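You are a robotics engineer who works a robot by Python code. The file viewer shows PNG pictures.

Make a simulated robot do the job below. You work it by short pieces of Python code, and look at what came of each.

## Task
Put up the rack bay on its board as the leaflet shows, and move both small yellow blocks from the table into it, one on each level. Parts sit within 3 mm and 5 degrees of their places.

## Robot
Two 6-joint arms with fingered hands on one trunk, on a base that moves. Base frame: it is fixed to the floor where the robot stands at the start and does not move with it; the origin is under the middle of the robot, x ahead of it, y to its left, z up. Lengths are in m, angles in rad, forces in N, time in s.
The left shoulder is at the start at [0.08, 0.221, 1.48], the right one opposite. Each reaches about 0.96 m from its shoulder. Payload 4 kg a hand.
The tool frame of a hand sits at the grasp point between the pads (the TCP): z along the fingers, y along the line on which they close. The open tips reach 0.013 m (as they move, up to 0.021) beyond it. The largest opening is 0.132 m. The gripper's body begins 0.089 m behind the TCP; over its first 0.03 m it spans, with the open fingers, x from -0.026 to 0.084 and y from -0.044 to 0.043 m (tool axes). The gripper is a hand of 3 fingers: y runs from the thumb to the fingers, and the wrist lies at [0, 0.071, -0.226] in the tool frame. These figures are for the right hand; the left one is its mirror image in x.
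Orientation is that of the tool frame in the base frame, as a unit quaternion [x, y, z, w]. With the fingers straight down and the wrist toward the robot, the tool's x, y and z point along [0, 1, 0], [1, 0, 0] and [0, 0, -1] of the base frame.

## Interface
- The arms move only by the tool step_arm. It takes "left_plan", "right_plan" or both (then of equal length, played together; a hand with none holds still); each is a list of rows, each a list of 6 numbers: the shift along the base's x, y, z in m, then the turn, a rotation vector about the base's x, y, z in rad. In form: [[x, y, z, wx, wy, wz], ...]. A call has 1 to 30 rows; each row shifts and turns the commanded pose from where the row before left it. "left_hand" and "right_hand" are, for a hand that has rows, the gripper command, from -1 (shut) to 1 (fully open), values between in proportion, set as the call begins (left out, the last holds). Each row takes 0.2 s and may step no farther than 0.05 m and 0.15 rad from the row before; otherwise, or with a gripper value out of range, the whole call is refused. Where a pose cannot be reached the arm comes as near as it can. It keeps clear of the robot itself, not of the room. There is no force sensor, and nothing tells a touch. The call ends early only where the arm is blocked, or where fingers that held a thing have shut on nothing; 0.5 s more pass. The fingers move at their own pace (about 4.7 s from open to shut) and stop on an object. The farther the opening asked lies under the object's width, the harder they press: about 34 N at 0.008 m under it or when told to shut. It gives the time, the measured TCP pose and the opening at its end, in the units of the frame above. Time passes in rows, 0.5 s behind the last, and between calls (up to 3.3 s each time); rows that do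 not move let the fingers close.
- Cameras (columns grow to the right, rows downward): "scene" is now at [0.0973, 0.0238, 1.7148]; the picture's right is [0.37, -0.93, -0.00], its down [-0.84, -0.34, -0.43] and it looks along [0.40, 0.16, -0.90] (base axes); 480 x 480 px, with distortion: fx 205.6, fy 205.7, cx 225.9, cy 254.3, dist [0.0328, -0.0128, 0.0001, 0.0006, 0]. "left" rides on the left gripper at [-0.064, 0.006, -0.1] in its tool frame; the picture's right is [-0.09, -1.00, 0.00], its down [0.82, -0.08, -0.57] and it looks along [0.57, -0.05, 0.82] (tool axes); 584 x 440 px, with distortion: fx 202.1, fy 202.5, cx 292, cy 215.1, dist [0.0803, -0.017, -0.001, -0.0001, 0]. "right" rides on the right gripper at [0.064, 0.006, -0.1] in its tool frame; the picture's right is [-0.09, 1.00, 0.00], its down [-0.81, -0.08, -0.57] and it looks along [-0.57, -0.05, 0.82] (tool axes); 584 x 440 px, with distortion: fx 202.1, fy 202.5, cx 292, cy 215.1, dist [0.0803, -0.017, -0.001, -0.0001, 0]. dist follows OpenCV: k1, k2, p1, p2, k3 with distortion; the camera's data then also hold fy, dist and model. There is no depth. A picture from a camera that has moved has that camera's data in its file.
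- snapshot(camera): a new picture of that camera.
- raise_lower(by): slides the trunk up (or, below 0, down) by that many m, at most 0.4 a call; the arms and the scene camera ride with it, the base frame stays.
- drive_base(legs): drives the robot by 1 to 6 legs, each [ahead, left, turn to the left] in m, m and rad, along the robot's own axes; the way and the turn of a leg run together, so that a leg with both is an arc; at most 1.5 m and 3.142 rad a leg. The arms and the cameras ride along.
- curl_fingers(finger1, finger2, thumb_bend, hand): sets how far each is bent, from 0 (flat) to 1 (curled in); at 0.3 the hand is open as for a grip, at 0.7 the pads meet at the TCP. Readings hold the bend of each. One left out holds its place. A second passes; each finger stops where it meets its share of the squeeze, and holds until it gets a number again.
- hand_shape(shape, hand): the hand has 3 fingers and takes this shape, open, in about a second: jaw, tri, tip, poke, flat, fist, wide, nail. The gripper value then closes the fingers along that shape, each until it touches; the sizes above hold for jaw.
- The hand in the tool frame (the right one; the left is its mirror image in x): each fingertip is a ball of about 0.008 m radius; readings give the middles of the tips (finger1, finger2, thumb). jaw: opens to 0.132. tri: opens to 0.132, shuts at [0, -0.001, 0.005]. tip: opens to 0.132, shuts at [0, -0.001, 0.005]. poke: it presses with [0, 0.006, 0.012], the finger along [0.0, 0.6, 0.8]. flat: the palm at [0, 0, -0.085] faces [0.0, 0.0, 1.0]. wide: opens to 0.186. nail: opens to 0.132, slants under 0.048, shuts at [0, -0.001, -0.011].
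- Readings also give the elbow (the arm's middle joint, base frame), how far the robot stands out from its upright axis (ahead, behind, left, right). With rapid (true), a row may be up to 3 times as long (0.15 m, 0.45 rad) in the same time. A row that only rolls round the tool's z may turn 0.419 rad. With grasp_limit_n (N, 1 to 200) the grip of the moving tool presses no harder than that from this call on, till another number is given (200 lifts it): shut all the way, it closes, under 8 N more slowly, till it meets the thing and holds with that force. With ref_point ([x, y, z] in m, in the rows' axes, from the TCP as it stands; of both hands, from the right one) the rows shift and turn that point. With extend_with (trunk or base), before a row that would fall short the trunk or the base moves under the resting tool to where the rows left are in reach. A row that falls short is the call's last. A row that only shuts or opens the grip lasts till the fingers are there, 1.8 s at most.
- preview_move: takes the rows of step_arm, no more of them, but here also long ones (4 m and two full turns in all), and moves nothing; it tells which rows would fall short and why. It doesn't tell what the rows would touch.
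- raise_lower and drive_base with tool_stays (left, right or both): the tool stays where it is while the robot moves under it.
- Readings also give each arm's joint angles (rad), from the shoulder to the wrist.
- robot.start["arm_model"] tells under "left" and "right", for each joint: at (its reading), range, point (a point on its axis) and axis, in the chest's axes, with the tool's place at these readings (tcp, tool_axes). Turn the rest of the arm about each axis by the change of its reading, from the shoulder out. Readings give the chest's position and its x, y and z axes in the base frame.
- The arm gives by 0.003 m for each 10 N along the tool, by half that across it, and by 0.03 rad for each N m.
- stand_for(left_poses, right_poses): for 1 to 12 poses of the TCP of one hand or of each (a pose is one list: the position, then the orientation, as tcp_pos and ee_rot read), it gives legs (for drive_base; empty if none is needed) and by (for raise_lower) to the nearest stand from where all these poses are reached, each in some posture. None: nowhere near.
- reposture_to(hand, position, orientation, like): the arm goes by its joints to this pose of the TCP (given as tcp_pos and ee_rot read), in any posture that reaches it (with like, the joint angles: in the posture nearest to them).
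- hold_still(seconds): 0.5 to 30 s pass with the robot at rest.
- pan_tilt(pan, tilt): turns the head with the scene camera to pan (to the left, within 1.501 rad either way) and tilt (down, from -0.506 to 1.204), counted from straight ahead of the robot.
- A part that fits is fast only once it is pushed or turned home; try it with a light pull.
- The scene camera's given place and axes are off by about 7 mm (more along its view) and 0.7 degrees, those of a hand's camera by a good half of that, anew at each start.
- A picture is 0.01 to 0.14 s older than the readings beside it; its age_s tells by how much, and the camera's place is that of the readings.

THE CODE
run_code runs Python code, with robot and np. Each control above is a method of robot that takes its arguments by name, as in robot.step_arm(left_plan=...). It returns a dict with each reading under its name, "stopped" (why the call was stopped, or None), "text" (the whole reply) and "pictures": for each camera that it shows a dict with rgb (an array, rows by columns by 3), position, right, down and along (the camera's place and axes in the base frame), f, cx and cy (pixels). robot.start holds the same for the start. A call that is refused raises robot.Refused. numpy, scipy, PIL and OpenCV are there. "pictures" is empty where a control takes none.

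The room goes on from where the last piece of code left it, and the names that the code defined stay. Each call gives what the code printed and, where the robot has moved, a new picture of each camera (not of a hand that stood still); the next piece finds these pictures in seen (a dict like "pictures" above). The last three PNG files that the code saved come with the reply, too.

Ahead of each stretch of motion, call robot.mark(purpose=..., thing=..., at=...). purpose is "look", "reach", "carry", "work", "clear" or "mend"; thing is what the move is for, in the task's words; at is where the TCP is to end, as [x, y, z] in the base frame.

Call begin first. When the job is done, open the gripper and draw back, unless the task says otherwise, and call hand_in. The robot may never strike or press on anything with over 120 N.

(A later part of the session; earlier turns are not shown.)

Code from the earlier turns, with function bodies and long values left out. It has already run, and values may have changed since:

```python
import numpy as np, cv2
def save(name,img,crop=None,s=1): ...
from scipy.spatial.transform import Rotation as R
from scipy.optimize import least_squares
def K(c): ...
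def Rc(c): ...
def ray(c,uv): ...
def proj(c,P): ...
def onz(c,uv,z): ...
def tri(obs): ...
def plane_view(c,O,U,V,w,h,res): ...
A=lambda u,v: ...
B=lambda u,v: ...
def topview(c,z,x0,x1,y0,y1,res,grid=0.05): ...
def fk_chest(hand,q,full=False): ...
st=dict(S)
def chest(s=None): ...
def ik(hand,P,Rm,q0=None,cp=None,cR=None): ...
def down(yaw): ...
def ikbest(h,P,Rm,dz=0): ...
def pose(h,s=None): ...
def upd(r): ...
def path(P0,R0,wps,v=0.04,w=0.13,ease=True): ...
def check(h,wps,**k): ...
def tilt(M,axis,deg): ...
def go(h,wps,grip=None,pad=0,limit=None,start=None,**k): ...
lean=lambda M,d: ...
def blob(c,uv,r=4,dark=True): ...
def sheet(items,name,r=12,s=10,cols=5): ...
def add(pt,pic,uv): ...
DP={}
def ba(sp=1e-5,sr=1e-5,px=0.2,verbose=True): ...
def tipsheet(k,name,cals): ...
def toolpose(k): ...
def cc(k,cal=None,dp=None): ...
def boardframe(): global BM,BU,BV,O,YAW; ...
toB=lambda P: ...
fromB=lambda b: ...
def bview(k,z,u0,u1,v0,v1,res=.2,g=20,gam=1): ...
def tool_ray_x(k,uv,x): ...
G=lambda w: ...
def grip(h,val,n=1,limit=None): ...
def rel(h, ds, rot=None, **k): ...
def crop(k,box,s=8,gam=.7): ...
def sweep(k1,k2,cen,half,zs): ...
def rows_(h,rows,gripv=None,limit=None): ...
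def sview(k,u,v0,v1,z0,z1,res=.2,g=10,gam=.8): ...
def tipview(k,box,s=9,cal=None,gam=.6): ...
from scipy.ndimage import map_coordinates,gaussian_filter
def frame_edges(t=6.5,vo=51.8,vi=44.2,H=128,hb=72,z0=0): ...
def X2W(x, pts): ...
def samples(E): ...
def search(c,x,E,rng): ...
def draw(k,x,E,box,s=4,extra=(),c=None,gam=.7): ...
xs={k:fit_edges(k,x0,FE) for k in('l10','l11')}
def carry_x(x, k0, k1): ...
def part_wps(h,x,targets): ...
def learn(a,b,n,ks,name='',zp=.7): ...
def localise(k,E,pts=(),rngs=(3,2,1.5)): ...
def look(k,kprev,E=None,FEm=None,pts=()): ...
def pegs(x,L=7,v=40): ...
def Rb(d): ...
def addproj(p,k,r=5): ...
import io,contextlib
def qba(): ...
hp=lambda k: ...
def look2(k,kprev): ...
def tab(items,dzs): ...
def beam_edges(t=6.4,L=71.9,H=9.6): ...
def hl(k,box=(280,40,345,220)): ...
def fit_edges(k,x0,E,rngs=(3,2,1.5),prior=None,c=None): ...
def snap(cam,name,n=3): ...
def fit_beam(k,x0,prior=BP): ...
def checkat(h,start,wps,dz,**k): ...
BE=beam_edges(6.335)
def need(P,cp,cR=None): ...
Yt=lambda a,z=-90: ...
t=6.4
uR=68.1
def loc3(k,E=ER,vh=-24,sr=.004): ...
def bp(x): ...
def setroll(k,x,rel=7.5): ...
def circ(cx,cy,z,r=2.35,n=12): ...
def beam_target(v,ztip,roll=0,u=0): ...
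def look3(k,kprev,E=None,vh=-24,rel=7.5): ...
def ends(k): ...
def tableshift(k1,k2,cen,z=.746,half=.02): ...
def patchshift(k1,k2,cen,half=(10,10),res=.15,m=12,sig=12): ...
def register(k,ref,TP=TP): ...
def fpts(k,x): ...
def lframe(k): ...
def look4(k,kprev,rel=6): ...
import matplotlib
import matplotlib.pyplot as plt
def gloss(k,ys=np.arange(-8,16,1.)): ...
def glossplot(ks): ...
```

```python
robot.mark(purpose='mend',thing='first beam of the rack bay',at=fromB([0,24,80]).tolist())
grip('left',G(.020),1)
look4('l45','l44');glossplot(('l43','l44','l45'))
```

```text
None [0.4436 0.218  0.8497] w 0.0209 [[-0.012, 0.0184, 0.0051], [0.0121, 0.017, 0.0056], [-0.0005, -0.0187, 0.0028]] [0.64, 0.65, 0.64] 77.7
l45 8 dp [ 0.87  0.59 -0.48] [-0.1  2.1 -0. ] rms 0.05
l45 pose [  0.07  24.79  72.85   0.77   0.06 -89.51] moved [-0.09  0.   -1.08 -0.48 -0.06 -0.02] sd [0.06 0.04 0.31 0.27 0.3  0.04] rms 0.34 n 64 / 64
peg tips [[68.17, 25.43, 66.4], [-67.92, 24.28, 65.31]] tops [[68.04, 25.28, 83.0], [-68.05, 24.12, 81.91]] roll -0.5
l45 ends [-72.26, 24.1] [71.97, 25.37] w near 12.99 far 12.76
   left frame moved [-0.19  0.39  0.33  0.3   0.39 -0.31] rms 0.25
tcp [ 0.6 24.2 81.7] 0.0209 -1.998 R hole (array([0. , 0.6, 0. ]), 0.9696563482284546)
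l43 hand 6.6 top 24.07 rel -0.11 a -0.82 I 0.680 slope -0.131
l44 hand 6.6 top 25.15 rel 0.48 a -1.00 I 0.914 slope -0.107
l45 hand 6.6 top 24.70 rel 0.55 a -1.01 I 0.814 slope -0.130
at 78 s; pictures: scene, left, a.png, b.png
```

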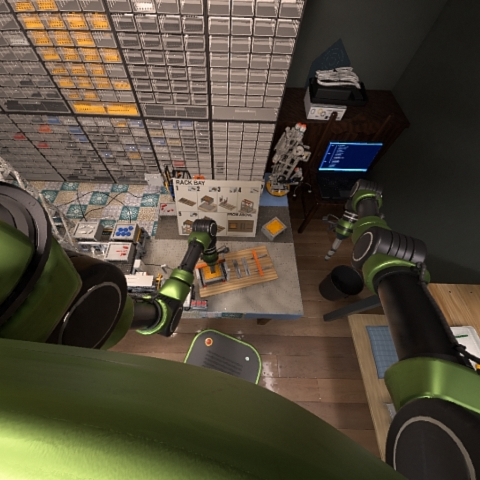

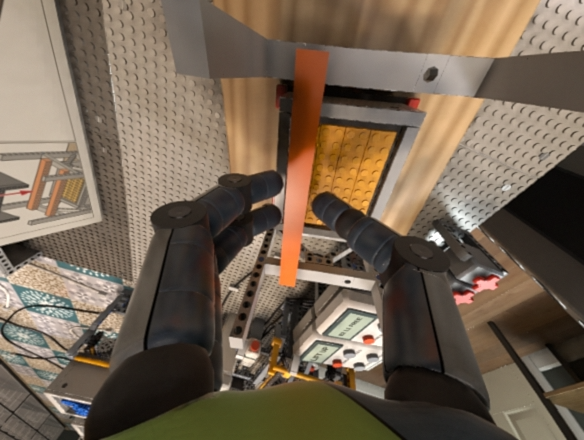

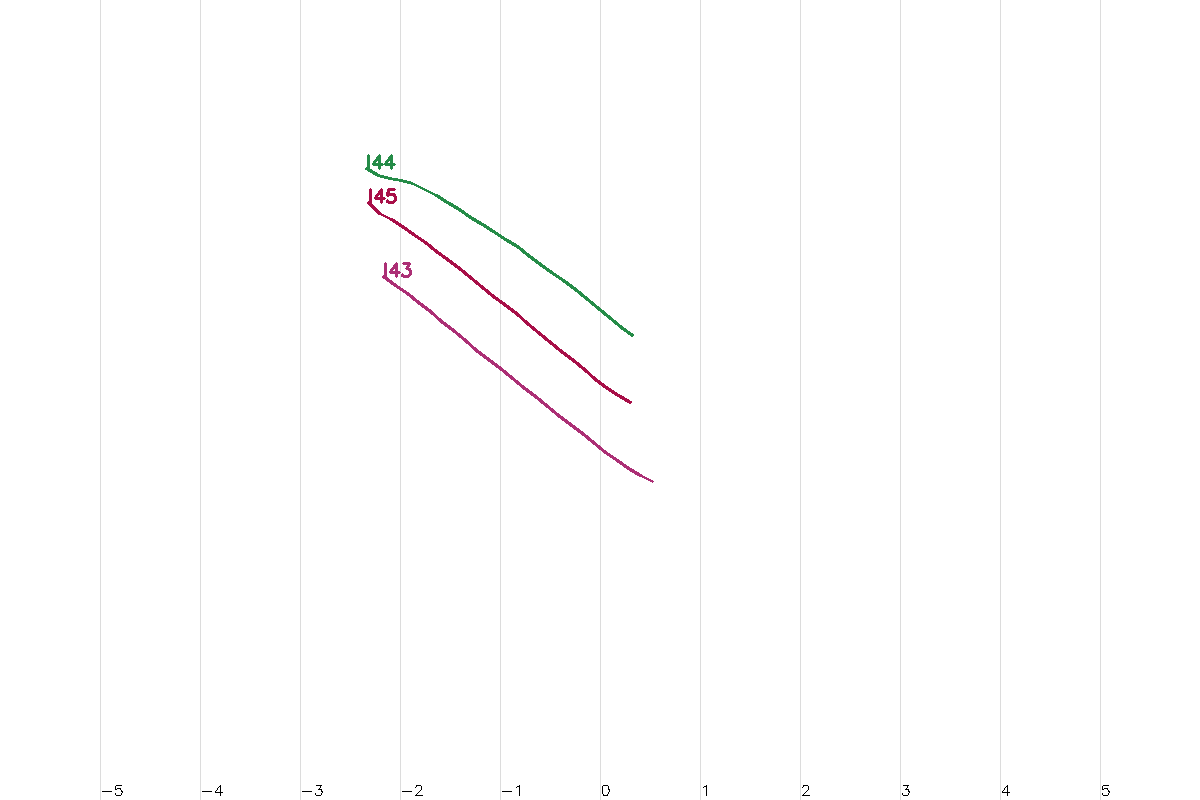

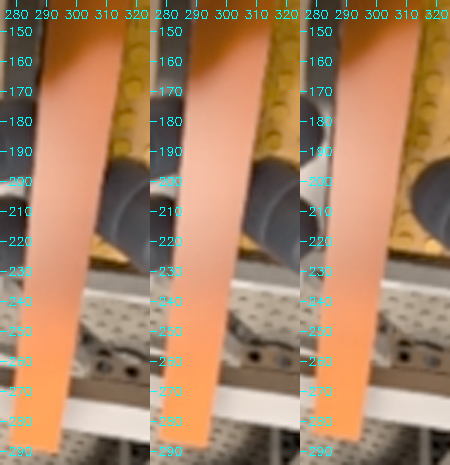

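```python
for k in('l35','l36','l38'):register(k,'l34')
ERr=[((t,-44,72),(t,14,72),12),((-t,-44,72),(-t,14,72),12),((t,33,72),(t,44,72),4),((-t,33,72),(-t,44,72),4),((-t,44.1,72),(-t,44.1,128),8),((t,44.1,72),(t,44.1,115),8),((-t,44.1,128),(t,44.1,128),10),((-t,51.8,128),(t,51.8,128),10),((-t,-44.1,72),(t,-44.1,72),8),((-t,-44.1,72),(-t,-44.1,100),5),((t,-44.1,72),(t,-44.1,100),5)]+circ(0,-24,72)
xR=np.array([uR,0,0,0,0,0.]);XR={}
for k in('l34','l35','l36','l37','l38','l39','l40','l42','l43','l44','l45'):XR[k]=fit_edges(k,xR,ERr,(10,5,2,1.5),prior=[.3,.3,.03,.05,.1,.3])
save('a.png',np.vstack([draw(k,xR,ERr,(150,0,584,125),3) for k in('l43','l44','l45')]))
```

```text
l35 8 dp [ 0.36  1.04 -0.03] [-1.3  1.7 -0.4] rms 0.06
l36 8 dp [-0.18  1.5  -0.44] [-0.9  2.6 -0.1] rms 0.05
l38 8 dp [ 0.49  1.6  -0.85] [-0.3  3.7 -0.8] rms 0.08
l34 pose [67.86 -2.25 -1.58 -1.58  0.18  0.19] moved [-0.24 -2.25 -1.58 -1.58  0.18  0.19] sd [0.11 0.36 0.24 0.26 0.07 0.03] rms 0.41 n 101 / 110
l35 pose [67.62 -0.59 -0.39 -0.41  0.31  0.17] moved [-0.48 -0.59 -0.39 -0.41  0.31  0.17] sd [0.11 0.23 0.16 0.17 0.07 0.03] rms 0.47 n 104 / 110
l36 pose [67.64 -0.46 -0.29 -0.35  0.36  0.14] moved [-0.46 -0.46 -0.29 -0.35  0.36  0.14] sd [0.11 0.25 0.17 0.18 0.07 0.03] rms 0.46 n 108 / 110
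l37 pose [67.29 -0.43 -0.27 -0.31  0.55  0.28] moved [-0.81 -0.43 -0.27 -0.31  0.55  0.28] sd [0.11 0.17 0.1  0.12 0.07 0.03] rms 0.48 n 107 / 110
l38 pose [67.49 -0.56 -0.33 -0.45  0.4   0.25] moved [-0.61 -0.56 -0.33 -0.45  0.4   0.25] sd [0.1  0.18 0.11 0.13 0.07 0.03] rms 0.46 n 108 / 110
l39 pose [67.8  -0.53 -0.32 -0.4   0.23  0.13] moved [-0.3  -0.53 -0.32 -0.4   0.23  0.13] sd [0.11 0.19 0.12 0.14 0.07 0.03] rms 0.46 n 107 / 110
l40 pose [67.81 -1.61 -1.4  -1.15  0.23  0.05] moved [-0.29 -1.61 -1.4  -1.15  0.23  0.05] sd [0.11 0.34 0.23 0.24 0.08 0.03] rms 0.48 n 105 / 110
l42 pose [67.82 -0.24 -0.41 -0.28  0.22  0.03] moved [-0.28 -0.24 -0.41 -0.28  0.22  0.03] sd [0.11 0.18 0.12 0.13 0.08 0.03] rms 0.49 n 109 / 110
l43 pose [67.46 -0.62 -0.4  -0.44  0.52  0.16] moved [-0.64 -0.62 -0.4  -0.44  0.52  0.16] sd [0.1  0.17 0.11 0.12 0.07 0.03] rms 0.49 n 106 / 110
l44 pose [67.44 -0.74  0.55 -1.2   0.39  0.18] moved [-0.66 -0.74  0.55 -1.2   0.39  0.18] sd [0.1  0.21 0.13 0.15 0.07 0.03] rms 0.45 n 105 / 110
l45 pose [67.48 -0.47  0.7  -1.19  0.47  0.13] moved [-0.62 -0.47  0.7  -1.19  0.47  0.13] sd [0.11 0.18 0.11 0.13 0.07 0.03] rms 0.46 n 108 / 110
at 78 s; pictures: a.png
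```

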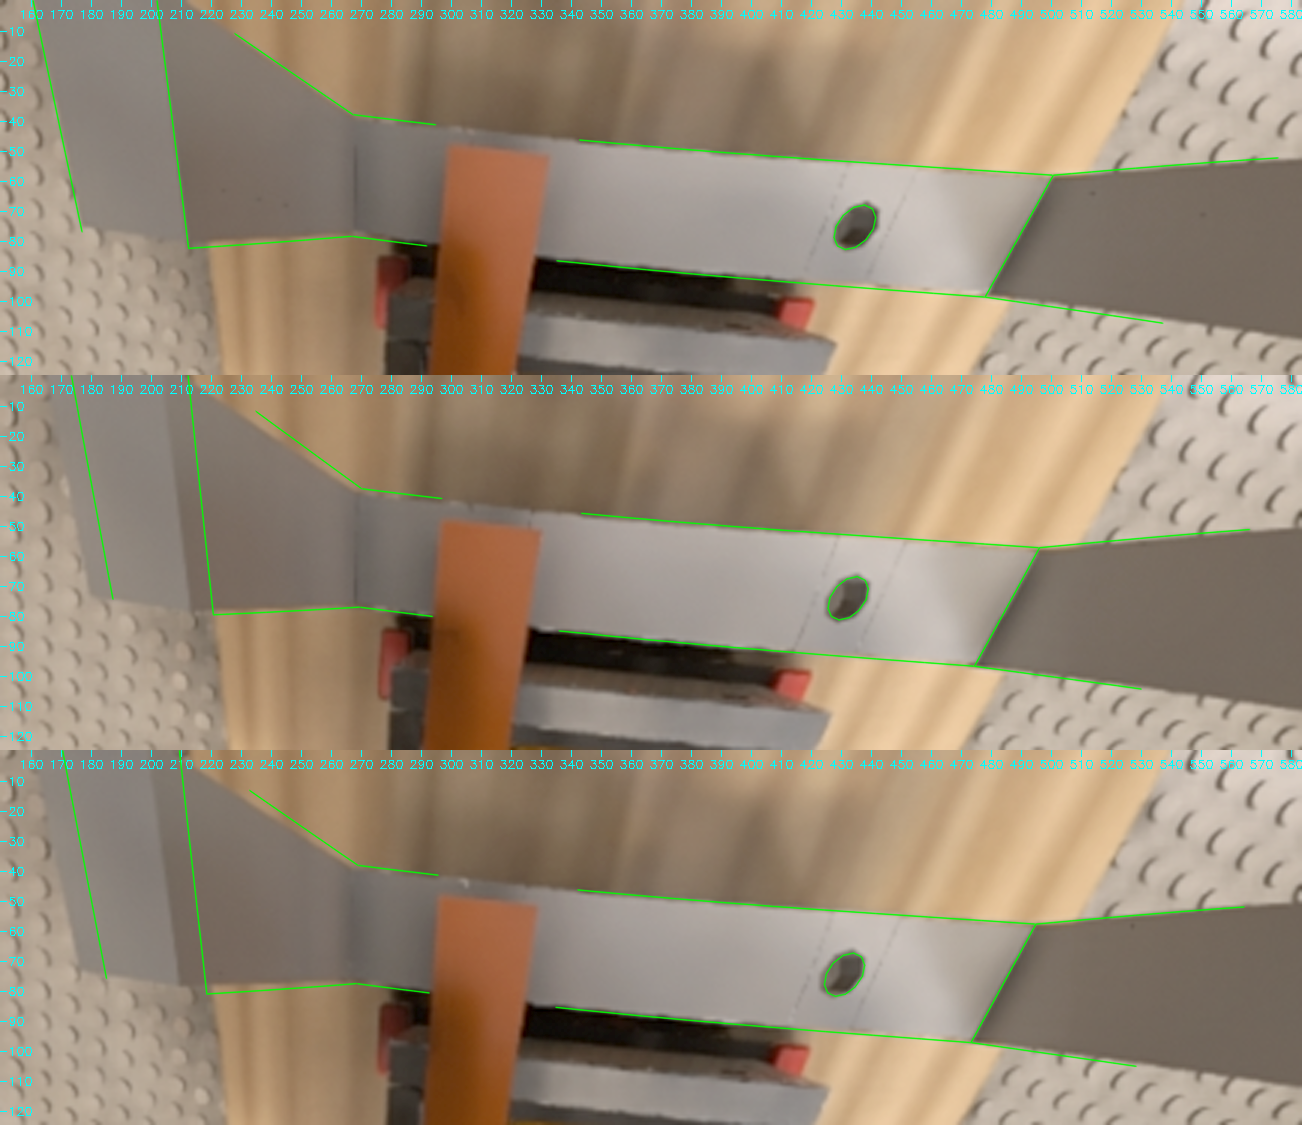

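```python
def rframe(k):
    with contextlib.redirect_stdout(io.StringIO()):x=fit_edges(k,XR['l43'],ERr,(10,5,2,1.5),prior=[.3,2,.03,.05,.1,.3])
    print('   right frame moved',(x-XR['l43']).round(2))
a43,I43=gloss('l43');_tab=[(gloss(k),r) for k,r in(('l43',0),('l37',-.8),('l38',-2.6),('l36',-4.2),('l40',-6.2),('l44',1.75))]
_A=np.concatenate([g[0]-r for g,r in _tab]);_I=np.concatenate([g[1] for g,r in _tab]);_pf=np.polyfit(np.log(_I),_A,4)
def roll(k):
    a,I=gloss(k);r=np.median(a-np.polyval(_pf,np.log(I)));print('   roll by highlight %.1f (I %.2f slope %.3f)'%(r,I.mean(),np.polyfit(a,I,1)[0]));return r
rows_('left',[(0,.4,0,1.0,0,0)])
grip('left',-1,1)
rows_('left',[(0,0,1.5,.3,0,0),(0,0,2,.5,0,0),(0,0,2,.5,0,0)])
look4('l46','l45',rel=9);rframe('l46');roll('l46')
```

```text
None B [-0.6 23.6 82.4] z-axis [ 0.004  0.128 -0.992] w 0.0208 [[-0.012, 0.0184, 0.0051], [0.0121, 0.0176, 0.0052], [-0.0003, -0.0174, 0.004]] 78.4
None [0.4434 0.2181 0.8495] w 0.0121 [[-0.0123, 0.0113, 0.0035], [0.0116, 0.0122, 0.005], [-0.0007, -0.0101, 0.0021]] [0.68, 0.68, 0.67] 79.8
None B [ 0.2 22.9 87.2] z-axis [ 0.001  0.146 -0.989] w 0.0121 [[-0.0123, 0.0113, 0.0035], [0.0116, 0.0122, 0.005], [-0.0007, -0.0101, 0.0021]] 80.9
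l46 8 dp [ 0.34  1.36 -0.59] [0.7 2.3 0.9] rms 0.03
l46 pose [ -0.62  25.82  80.6   -0.17  -0.69 -89.66] moved [ 0.02  0.02  0.7   0.65 -0.05 -0.19] sd [0.07 0.03 0.29 0.25 0.3  0.04] rms 0.29 n 64 / 64
peg tips [[67.47, 26.17, 74.0], [-68.63, 25.35, 73.21]] tops [[67.37, 26.32, 90.59], [-68.72, 25.51, 89.81]] roll 0.5
l46 ends [-83.95, 26.05] [71.82, 27.07] w near 13.73 far 13.80
   left frame moved [-0.28  0.59  0.29  0.38  0.38 -0.27] rms 0.22
tcp [-0.1 24.9 87.1] 0.0121 -1.99 R hole (array([0. , 0.3, 0. ]), 0.9576905965805054)
   right frame moved [-0.03  0.11  1.04 -0.54 -0.12  0.16]
   roll by highlight 1.3 (I 0.98 slope -0.083)
at 81 s; pictures: scene, left
```

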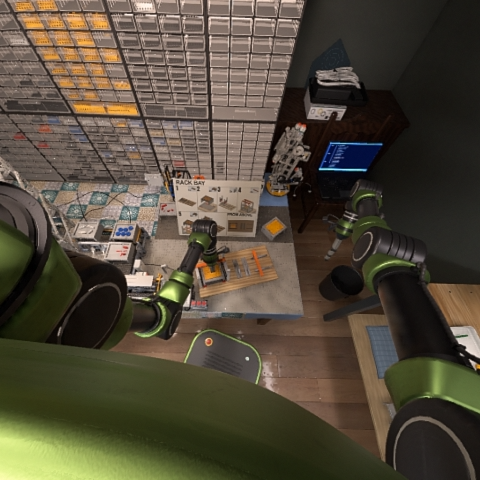

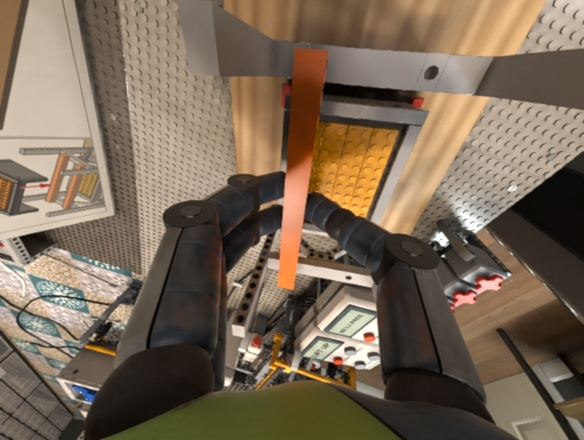

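```python
rows_('left',[(0.3,-.5,4.5,1.4,0,0),(0.3,-.5,4.5,1.3,0,0),(0,0,0),(0,-.2,-4.5,-.8,0,0),(0,0,-4,-.7,0,0)])
look4('l47','l46',rel=10);rframe('l47');roll('l47');glossplot(('l43','l44','l45','l46','l47'))
```

```text
None B [ 0.7 22.7 87.7] z-axis [ 0.003  0.174 -0.985] w 0.0122 [[-0.0123, 0.0113, 0.0035], [0.0116, 0.0122, 0.005], [-0.0002, -0.0107, 0.0017]] 82.4
l47 8 dp [-0.06  1.01  0.13] [-1.9  2.8  1.1] rms 0.07
l47 pose [ -0.25  24.84  80.73   0.49  -0.45 -89.43] moved [-0.11  0.01 -0.37 -0.05 -0.03 -0.13] sd [0.07 0.03 0.29 0.26 0.3  0.05] rms 0.31 n 64 / 64
peg tips [[67.86, 25.52, 74.44], [-68.22, 24.18, 73.02]] tops [[67.69, 25.51, 91.04], [-68.4, 24.17, 89.62]] roll -0.0
l47 ends [-83.26, 24.85] [72.21, 26.55] w near 13.77 far 13.68
   left frame moved [-0.31  0.45  0.    0.36  0.18 -0.31] rms 0.27
tcp [ 0.1 24.2 87.2] 0.0122 -1.969 R hole (array([ 0.  , -0.15,  0.  ]), 0.9851372241973877)
   right frame moved [ 0.13 -0.09  1.01 -0.34 -0.23  0.16]
   roll by highlight -0.1 (I 0.90 slope -0.127)
l43 hand 6.6 top 24.07 rel -0.11 a -0.82 I 0.680 slope -0.131
l44 hand 6.6 top 25.15 rel 0.48 a -1.00 I 0.914 slope -0.107
l45 hand 6.6 top 24.70 rel 0.55 a -1.01 I 0.814 slope -0.130
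l46 hand 8.5 top 25.91 rel 1.04 a -2.15 I 0.984 slope -0.083
l47 hand 10.0 top 24.84 rel 0.61 a -2.81 I 0.900 slope -0.127
at 82 s; pictures: scene, a.png, b.png
```

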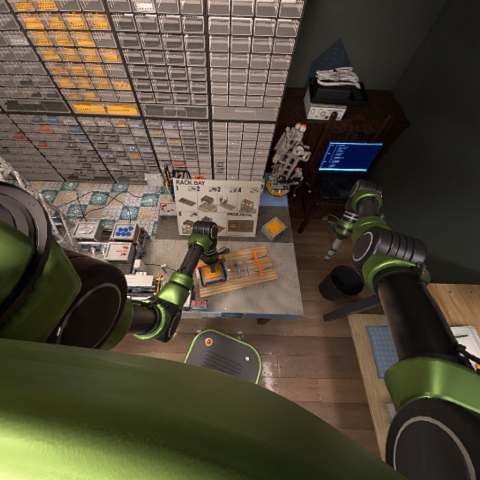

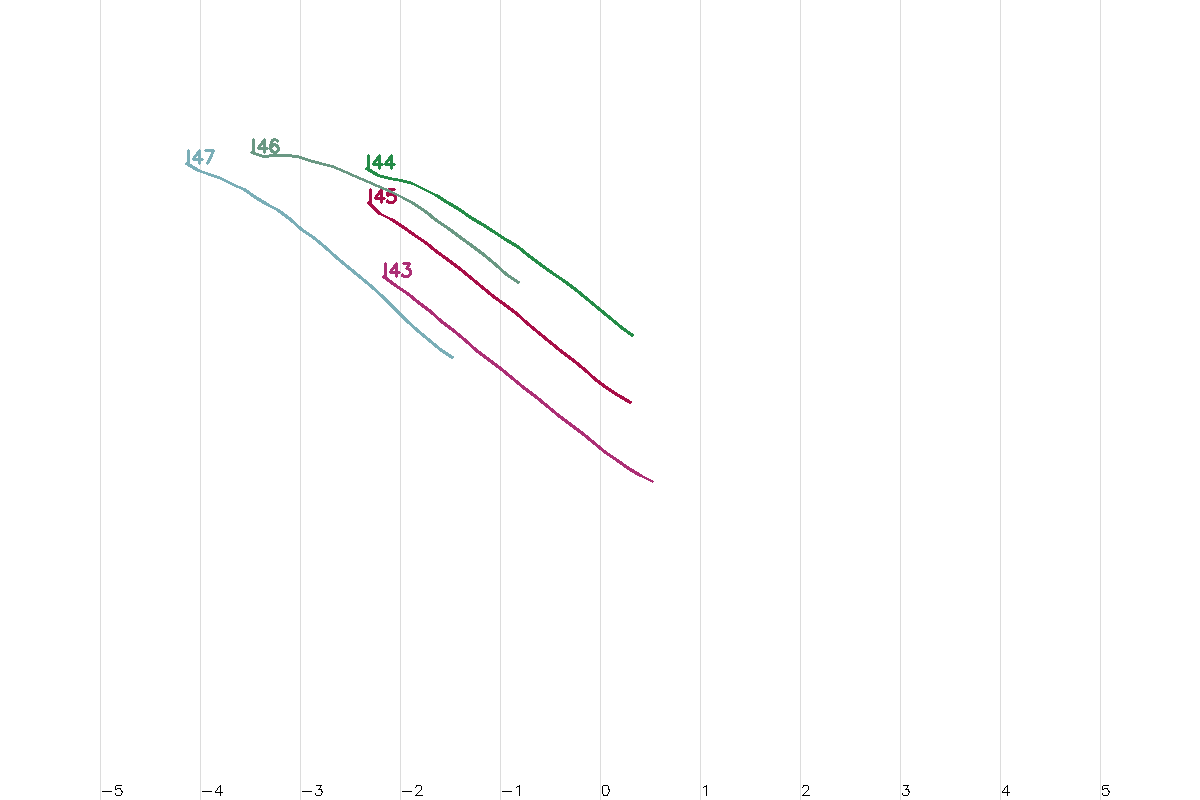

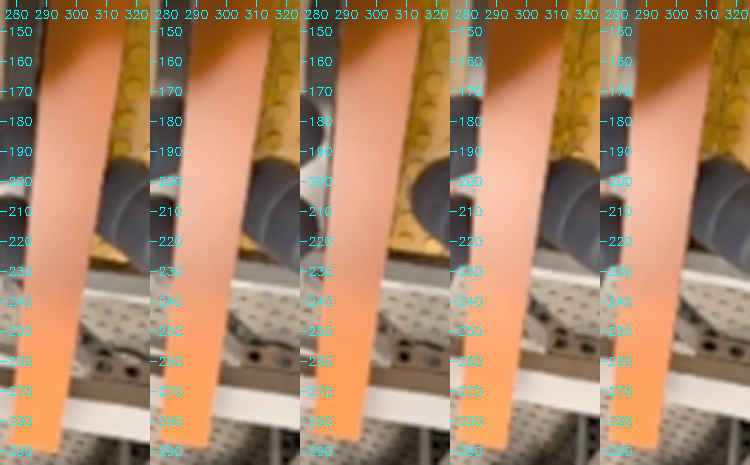

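```python
robot.mark(purpose='work',thing='first beam of the rack bay',at=fromB([0,24,78]).tolist())
rows_('left',[(0.2,-.55,-.3,0,.2,-.45),(0,0,-1.2),(0,0,-1.5,-.2,0,0),(0,0,-1.8,-.3,0,0)])
look4('l48','l47',rel=9.5);rframe('l48');roll('l48')
```

```text
None B [ 1.1 22.1 82.4] z-axis [ 0.002  0.164 -0.986] w 0.0121 [[-0.0123, 0.0113, 0.0035], [0.013, 0.012, 0.0032], [-0.0002, -0.0107, 0.0017]] 83.6
l48 7 dp [0.22 0.85 0.38] [0.3 2.3 1.1] rms 0.05
l48 pose [  0.25  23.55  75.51  -0.29   0.09 -90.18] moved [-0.11 -0.02 -0.8  -0.53  0.03 -0.06] sd [0.07 0.03 0.29 0.26 0.3  0.04] rms 0.29 n 64 / 64
peg tips [[68.27, 23.32, 68.23], [-67.83, 23.74, 68.8]] tops [[68.34, 23.36, 84.83], [-67.76, 23.78, 85.4]] roll 0.1
l48 ends [-77.14, 24.17] [72.4, 23.64] w near 13.05 far 13.16
   left frame moved [-0.03  0.39 -0.31  0.17 -0.21  0.09] rms 0.24
tcp [ 0.8 23.  82.3] 0.0121 -1.969 R hole (array([-0.15, -0.6 ,  0.  ]), 0.9792593717575073)
   right frame moved [ 0.04  0.09  1.23  0.15 -0.13 -0.19]
   roll by highlight -0.1 (I 0.89 slope -0.122)
at 84 s; pictures: scene, left
```

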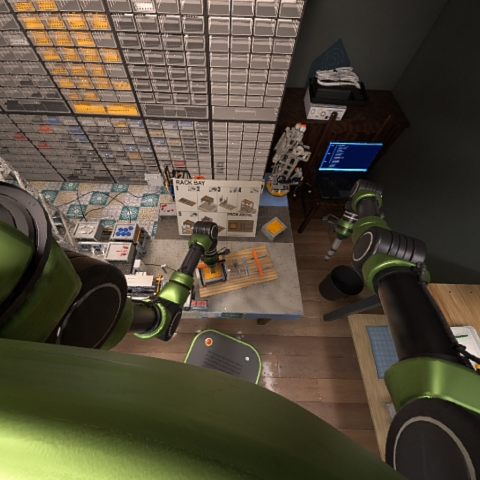

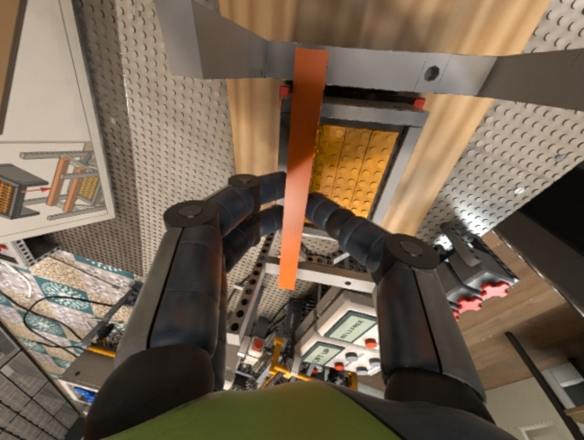

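```python
rows_('left',[(0,.3,-1.5,-.2,0,0),(0,.2,-2,-.3,0,0),(0,0,-2,-.2,0,0),(0,0,-2),(0,0,-2),(0,0,-1.5),(0,0,-1),(0,0,0)])
look4('l49','l48',rel=8.7);rframe('l49');roll('l49')
```

```text
None B [ 1.4 21.6 79. ] z-axis [ 0.001  0.157 -0.988] w 0.0126 [[-0.0123, 0.0113, 0.0035], [0.013, 0.012, 0.0032], [0.0008, -0.0106, 0.002]] 85.2
l49 7 dp [ 0.29  1.29 -0.39] [-0.7  2.3  0.4] rms 0.02
l49 pose [  0.28  24.32  72.    -0.23   0.64 -90.03] moved [-0.06 -0.05  0.14 -0.28 -0.05 -0.07] sd [0.06 0.03 0.27 0.24 0.3  0.04] rms 0.23 n 64 / 64
peg tips [[68.26, 24.33, 64.35], [-67.83, 24.39, 65.66]] tops [[68.42, 24.25, 80.95], [-67.67, 24.31, 82.26]] roll -0.3
l49 ends [-72.42, 24.37] [72.22, 24.19] w near 12.60 far 12.71
   left frame moved [-0.02  0.23  0.07  0.11 -0.08 -0.16] rms 0.28
tcp [ 0.9 23.5 77.9] 0.0126 -1.958 R hole (array([-0.15,  0.  ,  0.  ]), 0.9505298733711243)
   right frame moved [ 0.07  0.16  0.22  0.05 -0.14 -0.06]
   roll by highlight 0.2 (I 0.91 slope -0.121)
at 85 s; pictures: scene, left
```

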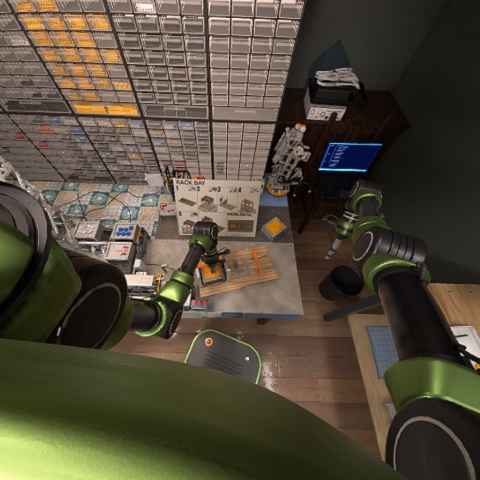

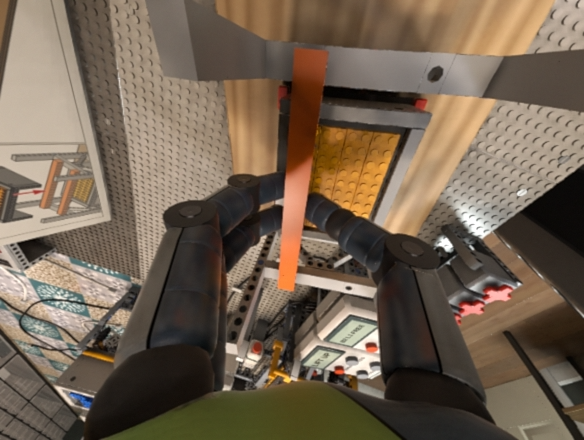

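```python
rows_('left',[(0,-.1,3),(0,-.1,2.7),(0,0,1.8),(0,0,1.1),(0,0,.7)])
look4('l50','l49',rel=8.7);rframe('l50');roll('l50')
```

```text
None B [ 1.5 22.7 79.1] z-axis [-0.002  0.151 -0.989] w 0.0119 [[-0.0125, 0.0123, 0.0051], [0.0117, 0.012, 0.0051], [0.0004, -0.0094, 0.0002]] 86.4
l50 7 dp [0.01 1.5  0.87] [-0.2  0.9  0.6] rms 0.07
l50 pose [  0.9   25.    72.67  -0.07   0.11 -90.29] moved [-0.12 -0.05 -0.63 -0.49 -0.03 -0.  ] sd [0.07 0.03 0.33 0.29 0.3  0.05] rms 0.33 n 64 / 64
peg tips [[68.93, 24.66, 65.53], [-67.16, 25.35, 65.82]] tops [[68.97, 24.65, 82.13], [-67.13, 25.34, 82.42]] roll -0.0
l50 ends [-72.15, 25.44] [72.85, 24.68] w near 12.78 far 12.80
   left frame moved [ 0.11  0.16  0.55 -0.45  0.38 -0.15] rms 0.19
tcp [ 1.3 23.5 79.5] 0.0119 -1.967 R hole (array([0.45, 0.3 , 0.  ]), 0.9488092064857483)
   right frame moved [ 0.31  0.26  0.02 -0.    0.16 -0.02]
   roll by highlight 1.8 (I 1.05 slope -0.000)
at 86 s; pictures: scene
```

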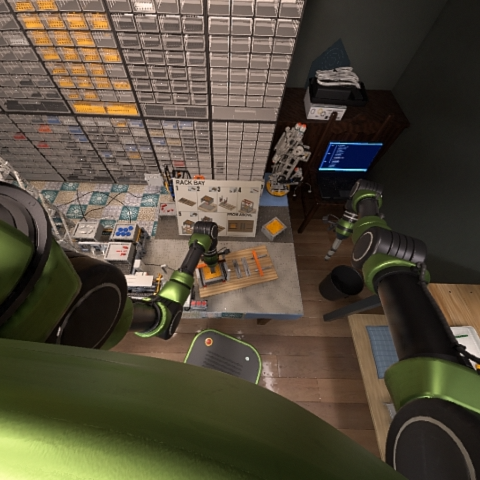

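```python
rows_('left',[(0,-.2,-2,.3,0,0),(0,0,-2,.3,0,0),(0,0,-2),(0,0,-1.5)])
look4('l51','l50',rel=8.7);rframe('l51');roll('l51')
```

```text
None B [ 2.9 21.6 78.3] z-axis [ 0.001  0.166 -0.986] w 0.0122 [[-0.0125, 0.0123, 0.0051], [0.0117, 0.012, 0.0051], [0.0004, -0.0094, 0.0002]] 87.6
l51 7 dp [-0.35  1.35  0.07] [-1.2  3.3  1. ] rms 0.06
l51 pose [  0.32  24.28  72.45   0.44   0.8  -90.04] moved [-0.03 -0.08  0.23 -0.25 -0.05 -0.04] sd [0.06 0.03 0.3  0.26 0.3  0.04] rms 0.35 n 64 / 64
peg tips [[68.34, 24.33, 65.17], [-67.76, 24.43, 65.72]] tops [[68.4, 24.1, 81.77], [-67.7, 24.2, 82.32]] roll -0.8
l51 ends [-72.4, 24.26] [72.26, 24.11] w near 12.73 far 12.86
   left frame moved [ 0.02 -0.05 -0.41 -0.12 -0.51  0.09] rms 0.26
tcp [ 1.  23.1 78.1] 0.0122 -1.951 R hole (array([0., 0., 0.]), 0.969974935054779)
   right frame moved [ 0.24  0.02  0.14  0.   -0.26 -0.07]
   roll by highlight 0.3 (I 0.96 slope -0.105)
at 88 s; pictures: scene
```

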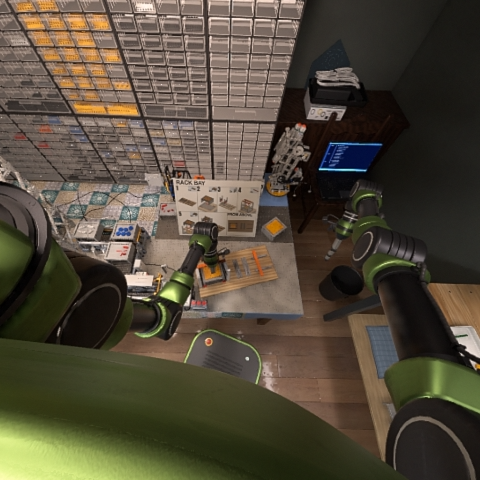

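```python
rows_('left',[(0,0,1),(0,0,1),(0,0,.6),(0,0,.4),(0,0,0),(0,0,0)],-1,2)
look4('l52','l51',rel=9.5);rframe('l52');roll('l52')
```

```text
None B [ 1.5 22.3 74.9] z-axis [ 0.002  0.16  -0.987] w 0.0 [[-0.0119, 0.0074, 0.0052], [0.0125, 0.0061, 0.0045], [0.0002, -0.0057, 0.0037]] 89.3
l52 7 dp [-0.07  1.31  0.34] [0.1 2.  0.2] rms 0.07
l52 pose [ -0.44  22.77  76.01  -1.04   0.8  -87.04] moved [-0.14 -0.55  6.82 -0.88  0.11  0.31] sd [0.09 0.03 0.55 0.5  0.3  0.07] rms 0.3 n 61 / 64
peg tips [[67.36, 26.25, 67.6], [-68.53, 19.24, 70.42]] tops [[67.7, 26.31, 84.2], [-68.19, 19.29, 87.01]] roll 0.2
l52 ends [-80.51, 19.35] [71.7, 26.82] w near 13.33 far 13.54
   left frame moved [-0.25 -0.2   1.13  1.18  0.05  0.09] rms 0.46
tcp [ 1.  23.3 74.7] 0.0 -1.948 R hole (array([ 0. , -0.3,  0. ]), 0.9204360842704773)
   right frame moved [ 0.4  -0.06  1.35 -0.47 -0.31  0.11]
   roll by highlight -8.2 (I 0.14 slope 0.002)
at 90 s; pictures: scene, left
```

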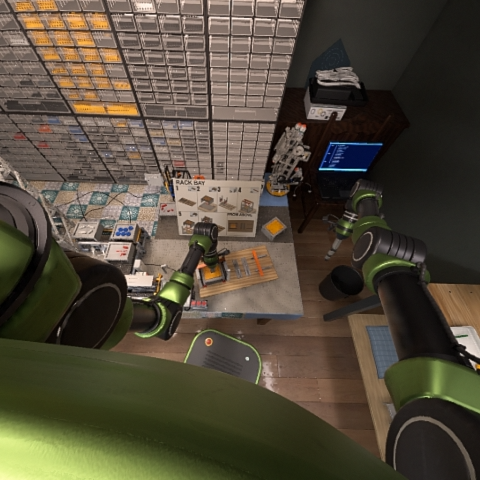

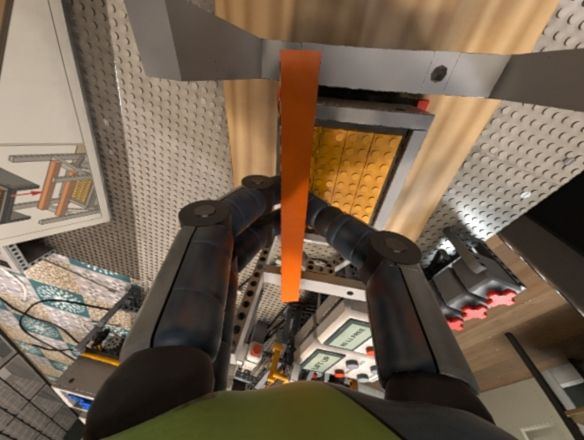

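```python
save('a.png',np.hstack([crop(k,(225,25,385,345),4.5) for k in('l51','l52')]))
print(st['text'] if False else '',st['left_bend'])
```

```text
[0.71, 0.71, 0.7]
at 90 s; pictures: a.png
```

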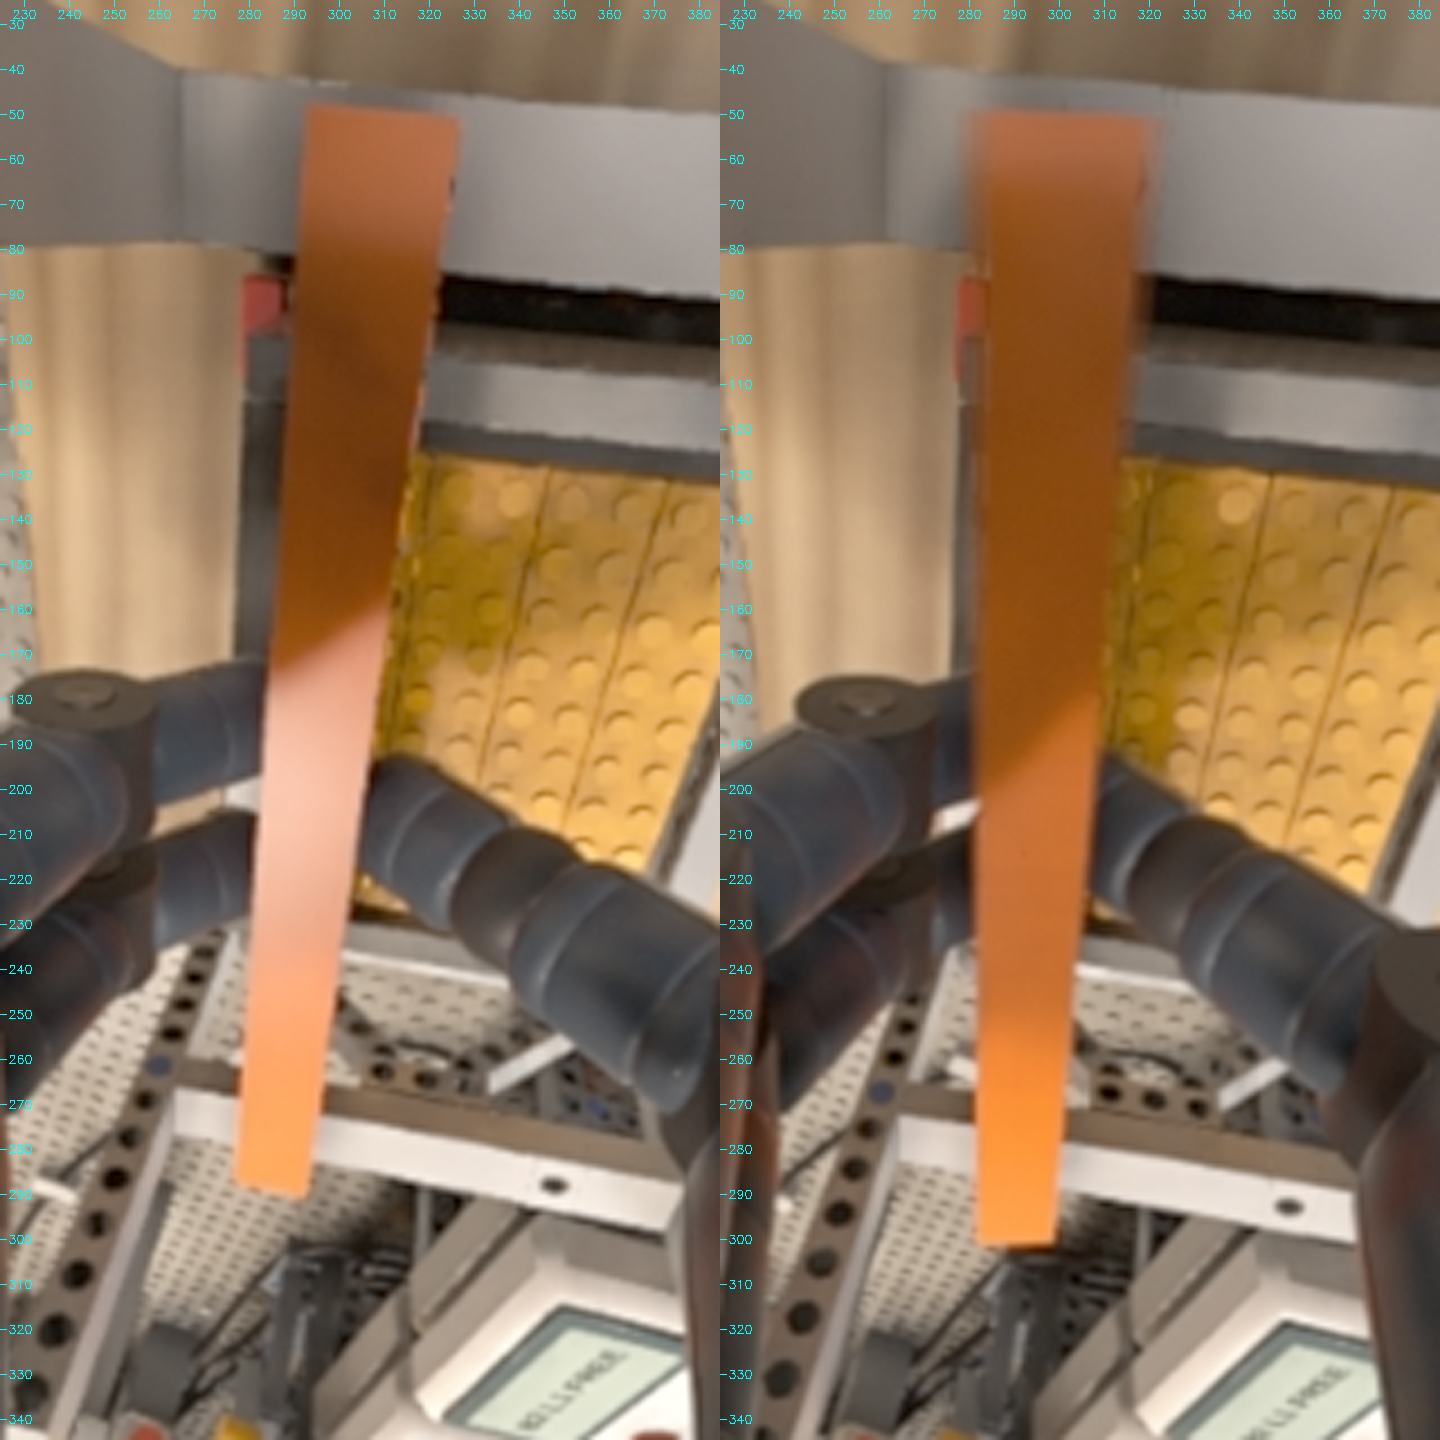

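```python
snap('left','l53');print(st['time_s'],st['left_fingertips'],st['left_gripper_width']);register('l53','l34')
save('a.png',np.hstack([crop('l53',(225,25,385,345),4),np.vstack([crop('l53',(265,35,335,99),10),crop('l53',(258,256,328,320),10)])]))
```

```text
89.3 [[-0.0119, 0.0074, 0.0052], [0.0125, 0.0061, 0.0045], [0.0002, -0.0057, 0.0037]] 0.0
l53 7 dp [-0.18  1.27  0.3 ] [-0.   2.1  0.4] rms 0.06
at 90 s; pictures: a.png
```

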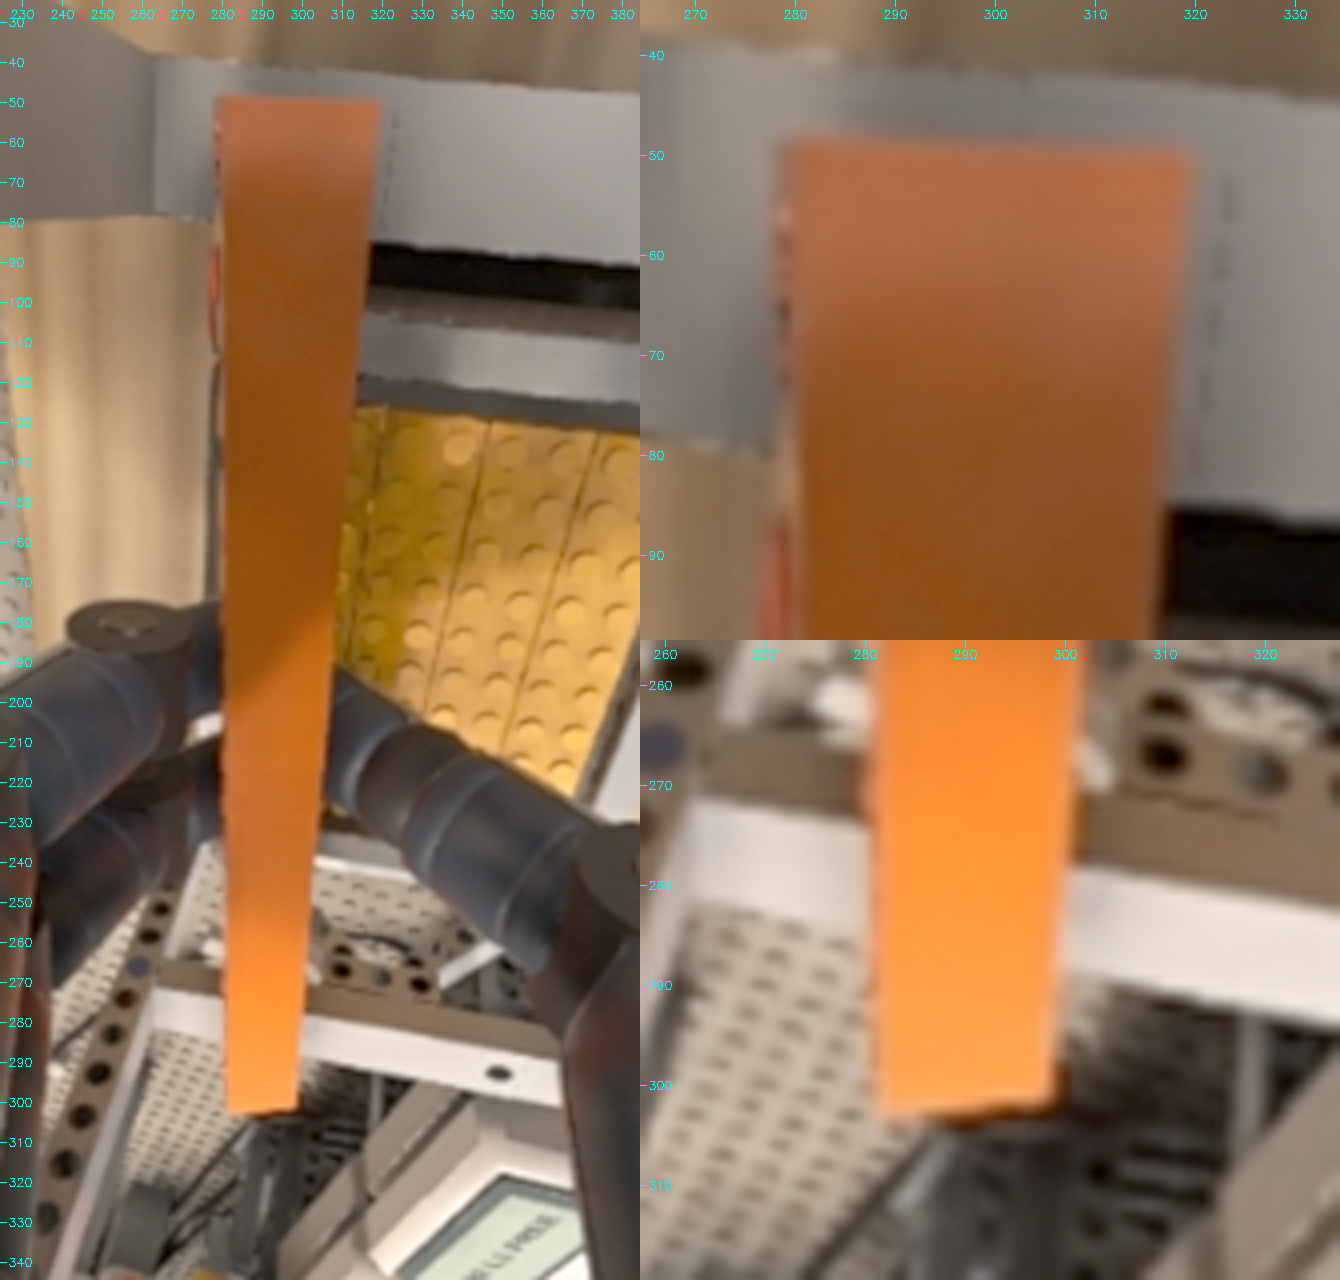

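```python
cor=np.array([(-6.335,71.9,9.6),(6.335,71.9,9.6),(-6.335,-71.9,9.6),(6.335,-71.9,9.6)]);uv=np.array([(280,48.3),(320,49.5),(281.3,303.3),(298.8,301.4)])
x=least_squares(lambda x:(proj(cc('l53'),X2W(x,cor))-uv).ravel(),xs['l52']).x;print(x);bp(x)
xs['l53']=fit_edges('l53',x,BE,(1.5,1.),prior=[.02,.02,.05,.05,.03,.02]);bp(xs['l53'])
rframe('l53');lframe('l53')
p,m=toolpose('l53');print(toB(p+DP['l53'][:3]),[toB(p+DP['l53'][:3]+m@np.array(f)).round(1) for f in st['left_fingertips']])
```

```text
[ -0.6006  25.0051  80.8795  13.9784  11.4773 -86.1183]
peg tips [[67.45, 30.47, 76.59], [-68.38, 23.48, 71.74]] tops [[67.13, 25.79, 92.51], [-68.71, 18.8, 87.67]] roll -16.4
l53 pose [ -0.61  25.02  80.6   12.72  10.73 -86.42] moved [ 0.06 -0.02 -0.27 -0.33 -1.29 -0.23] sd [0.29 0.03 0.28 0.24 1.62 0.05] rms 0.17 n 63 / 64
peg tips [[67.44, 30.18, 75.81], [-68.44, 23.5, 71.88]] tops [[67.19, 25.87, 91.83], [-68.69, 19.18, 87.9]] roll -15.1
   right frame moved [ 0.22  0.2   1.34  0.43 -0.2   0.06]
l53 [[0.3, 0.4], [0.5, 1.4], [0.2, 1.3], [-0.5, 1.7], [0.0, 2.0], [0.1, 2.1], [0.3, 2.3], [0.1, 2.5], [1.7, 2.5], [-5.4, -4.1], [0.7, 1.4], [1.0, 1.5], [0.8, 1.4], [0.8, 1.6]]
   left frame moved [ 0.09 -0.75  1.23 -0.14 -0.2   0.27] rms 1.55
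[ 0.9079 23.2325 74.584 ] [array([12.8, 31.3, 70.7]), array([-11.6,  30. ,  71.1]), array([ 0.7, 18.2, 70. ])]
at 90 s; pictures: none, as the robot has not moved
```

```python
robot.mark(purpose='mend',thing='first beam of the rack bay',at=fromB([0,22,86]).tolist())
def fitfree(k,x0):
    c=dict(cc(k));f=c['rgb'].astype(float);o=np.clip(((f[...,0]-f[...,1])/(f[...,0]+f[...,1]+10)-.12)*1500,0,255);c['rgb']=np.repeat(gaussian_filter(o,.8)[...,None],3,2)
    with contextlib.redirect_stdout(io.StringIO()): x=fit_edges(k,x0,BE,(12,8,4),prior=[.02,.02,.1,.1,1,.02],c=c)
    xs[k]=fit_edges(k,x,BE,(2.5,1.5,1.),prior=[.02,.02,.05,.05,.03,.02]);bp(xs[k])
def look5(k,kp):
    robot.snapshot(camera='left');snap('left',k);register(k,'l34');fitfree(k,carry_x(xs[kp],kp,k));rframe(k)
    p,m=toolpose(k);print('tcp',toB(p+DP[k][:3]).round(1),[toB(p+DP[k][:3]+m@np.array(f)).round(1) for f in st['left_fingertips']])
    save('a.png',np.hstack([crop(k,(225,25,385,345),4),draw(k,xs[k],BE,(225,25,385,345),4)]))
piv=np.array([-68.44,23.5,71.9]);tp=np.array([.9,23.2,74.6])
R1=R.from_rotvec(np.radians([-2.5,0,-2.7]));d1=piv+R1.apply(tp-piv)-tp;print(d1)
rows_('left',[tuple(d1/2)+(-1.25,0,-1.35),tuple(d1/2)+(-1.25,0,-1.35),(0,0,-.9,0,.75,0),(0,0,-.9,0,.75,0)])
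look5('l54','l53')
```

```text
[-0.0883 -3.147   0.0818]
None B [ 1.5 18.9 73.3] z-axis [-0.019  0.119 -0.993] w 0.0 [[-0.0123, 0.0061, 0.0055], [0.0127, 0.0056, 0.005], [0.0002, -0.0058, 0.0036]] 91.5
l54 7 dp [ 0.41  1.16 -0.42] [-1.   1.5  1.3] rms 0.05
l54 pose [  0.77  21.87  81.9   11.1    8.04 -89.35] moved [-0.06  0.11 -0.43  0.53 -0.27  0.21] sd [0.26 0.04 0.24 0.19 1.48 0.04] rms 0.17 n 62 / 64
peg tips [[69.01, 23.42, 77.39], [-67.01, 23.28, 72.73]] tops [[68.46, 19.92, 93.61], [-67.56, 19.78, 88.94]] roll -12.2
   right frame moved [ 0.01  0.26  1.41  0.12 -0.    0.1 ]
tcp [ 1.7 19.9 73.3] [array([14.2, 26. , 68.3]), array([-10.7,  26.7,  69.3]), array([ 1.1, 14.6, 69.1])]
at 92 s; pictures: scene, a.png
```

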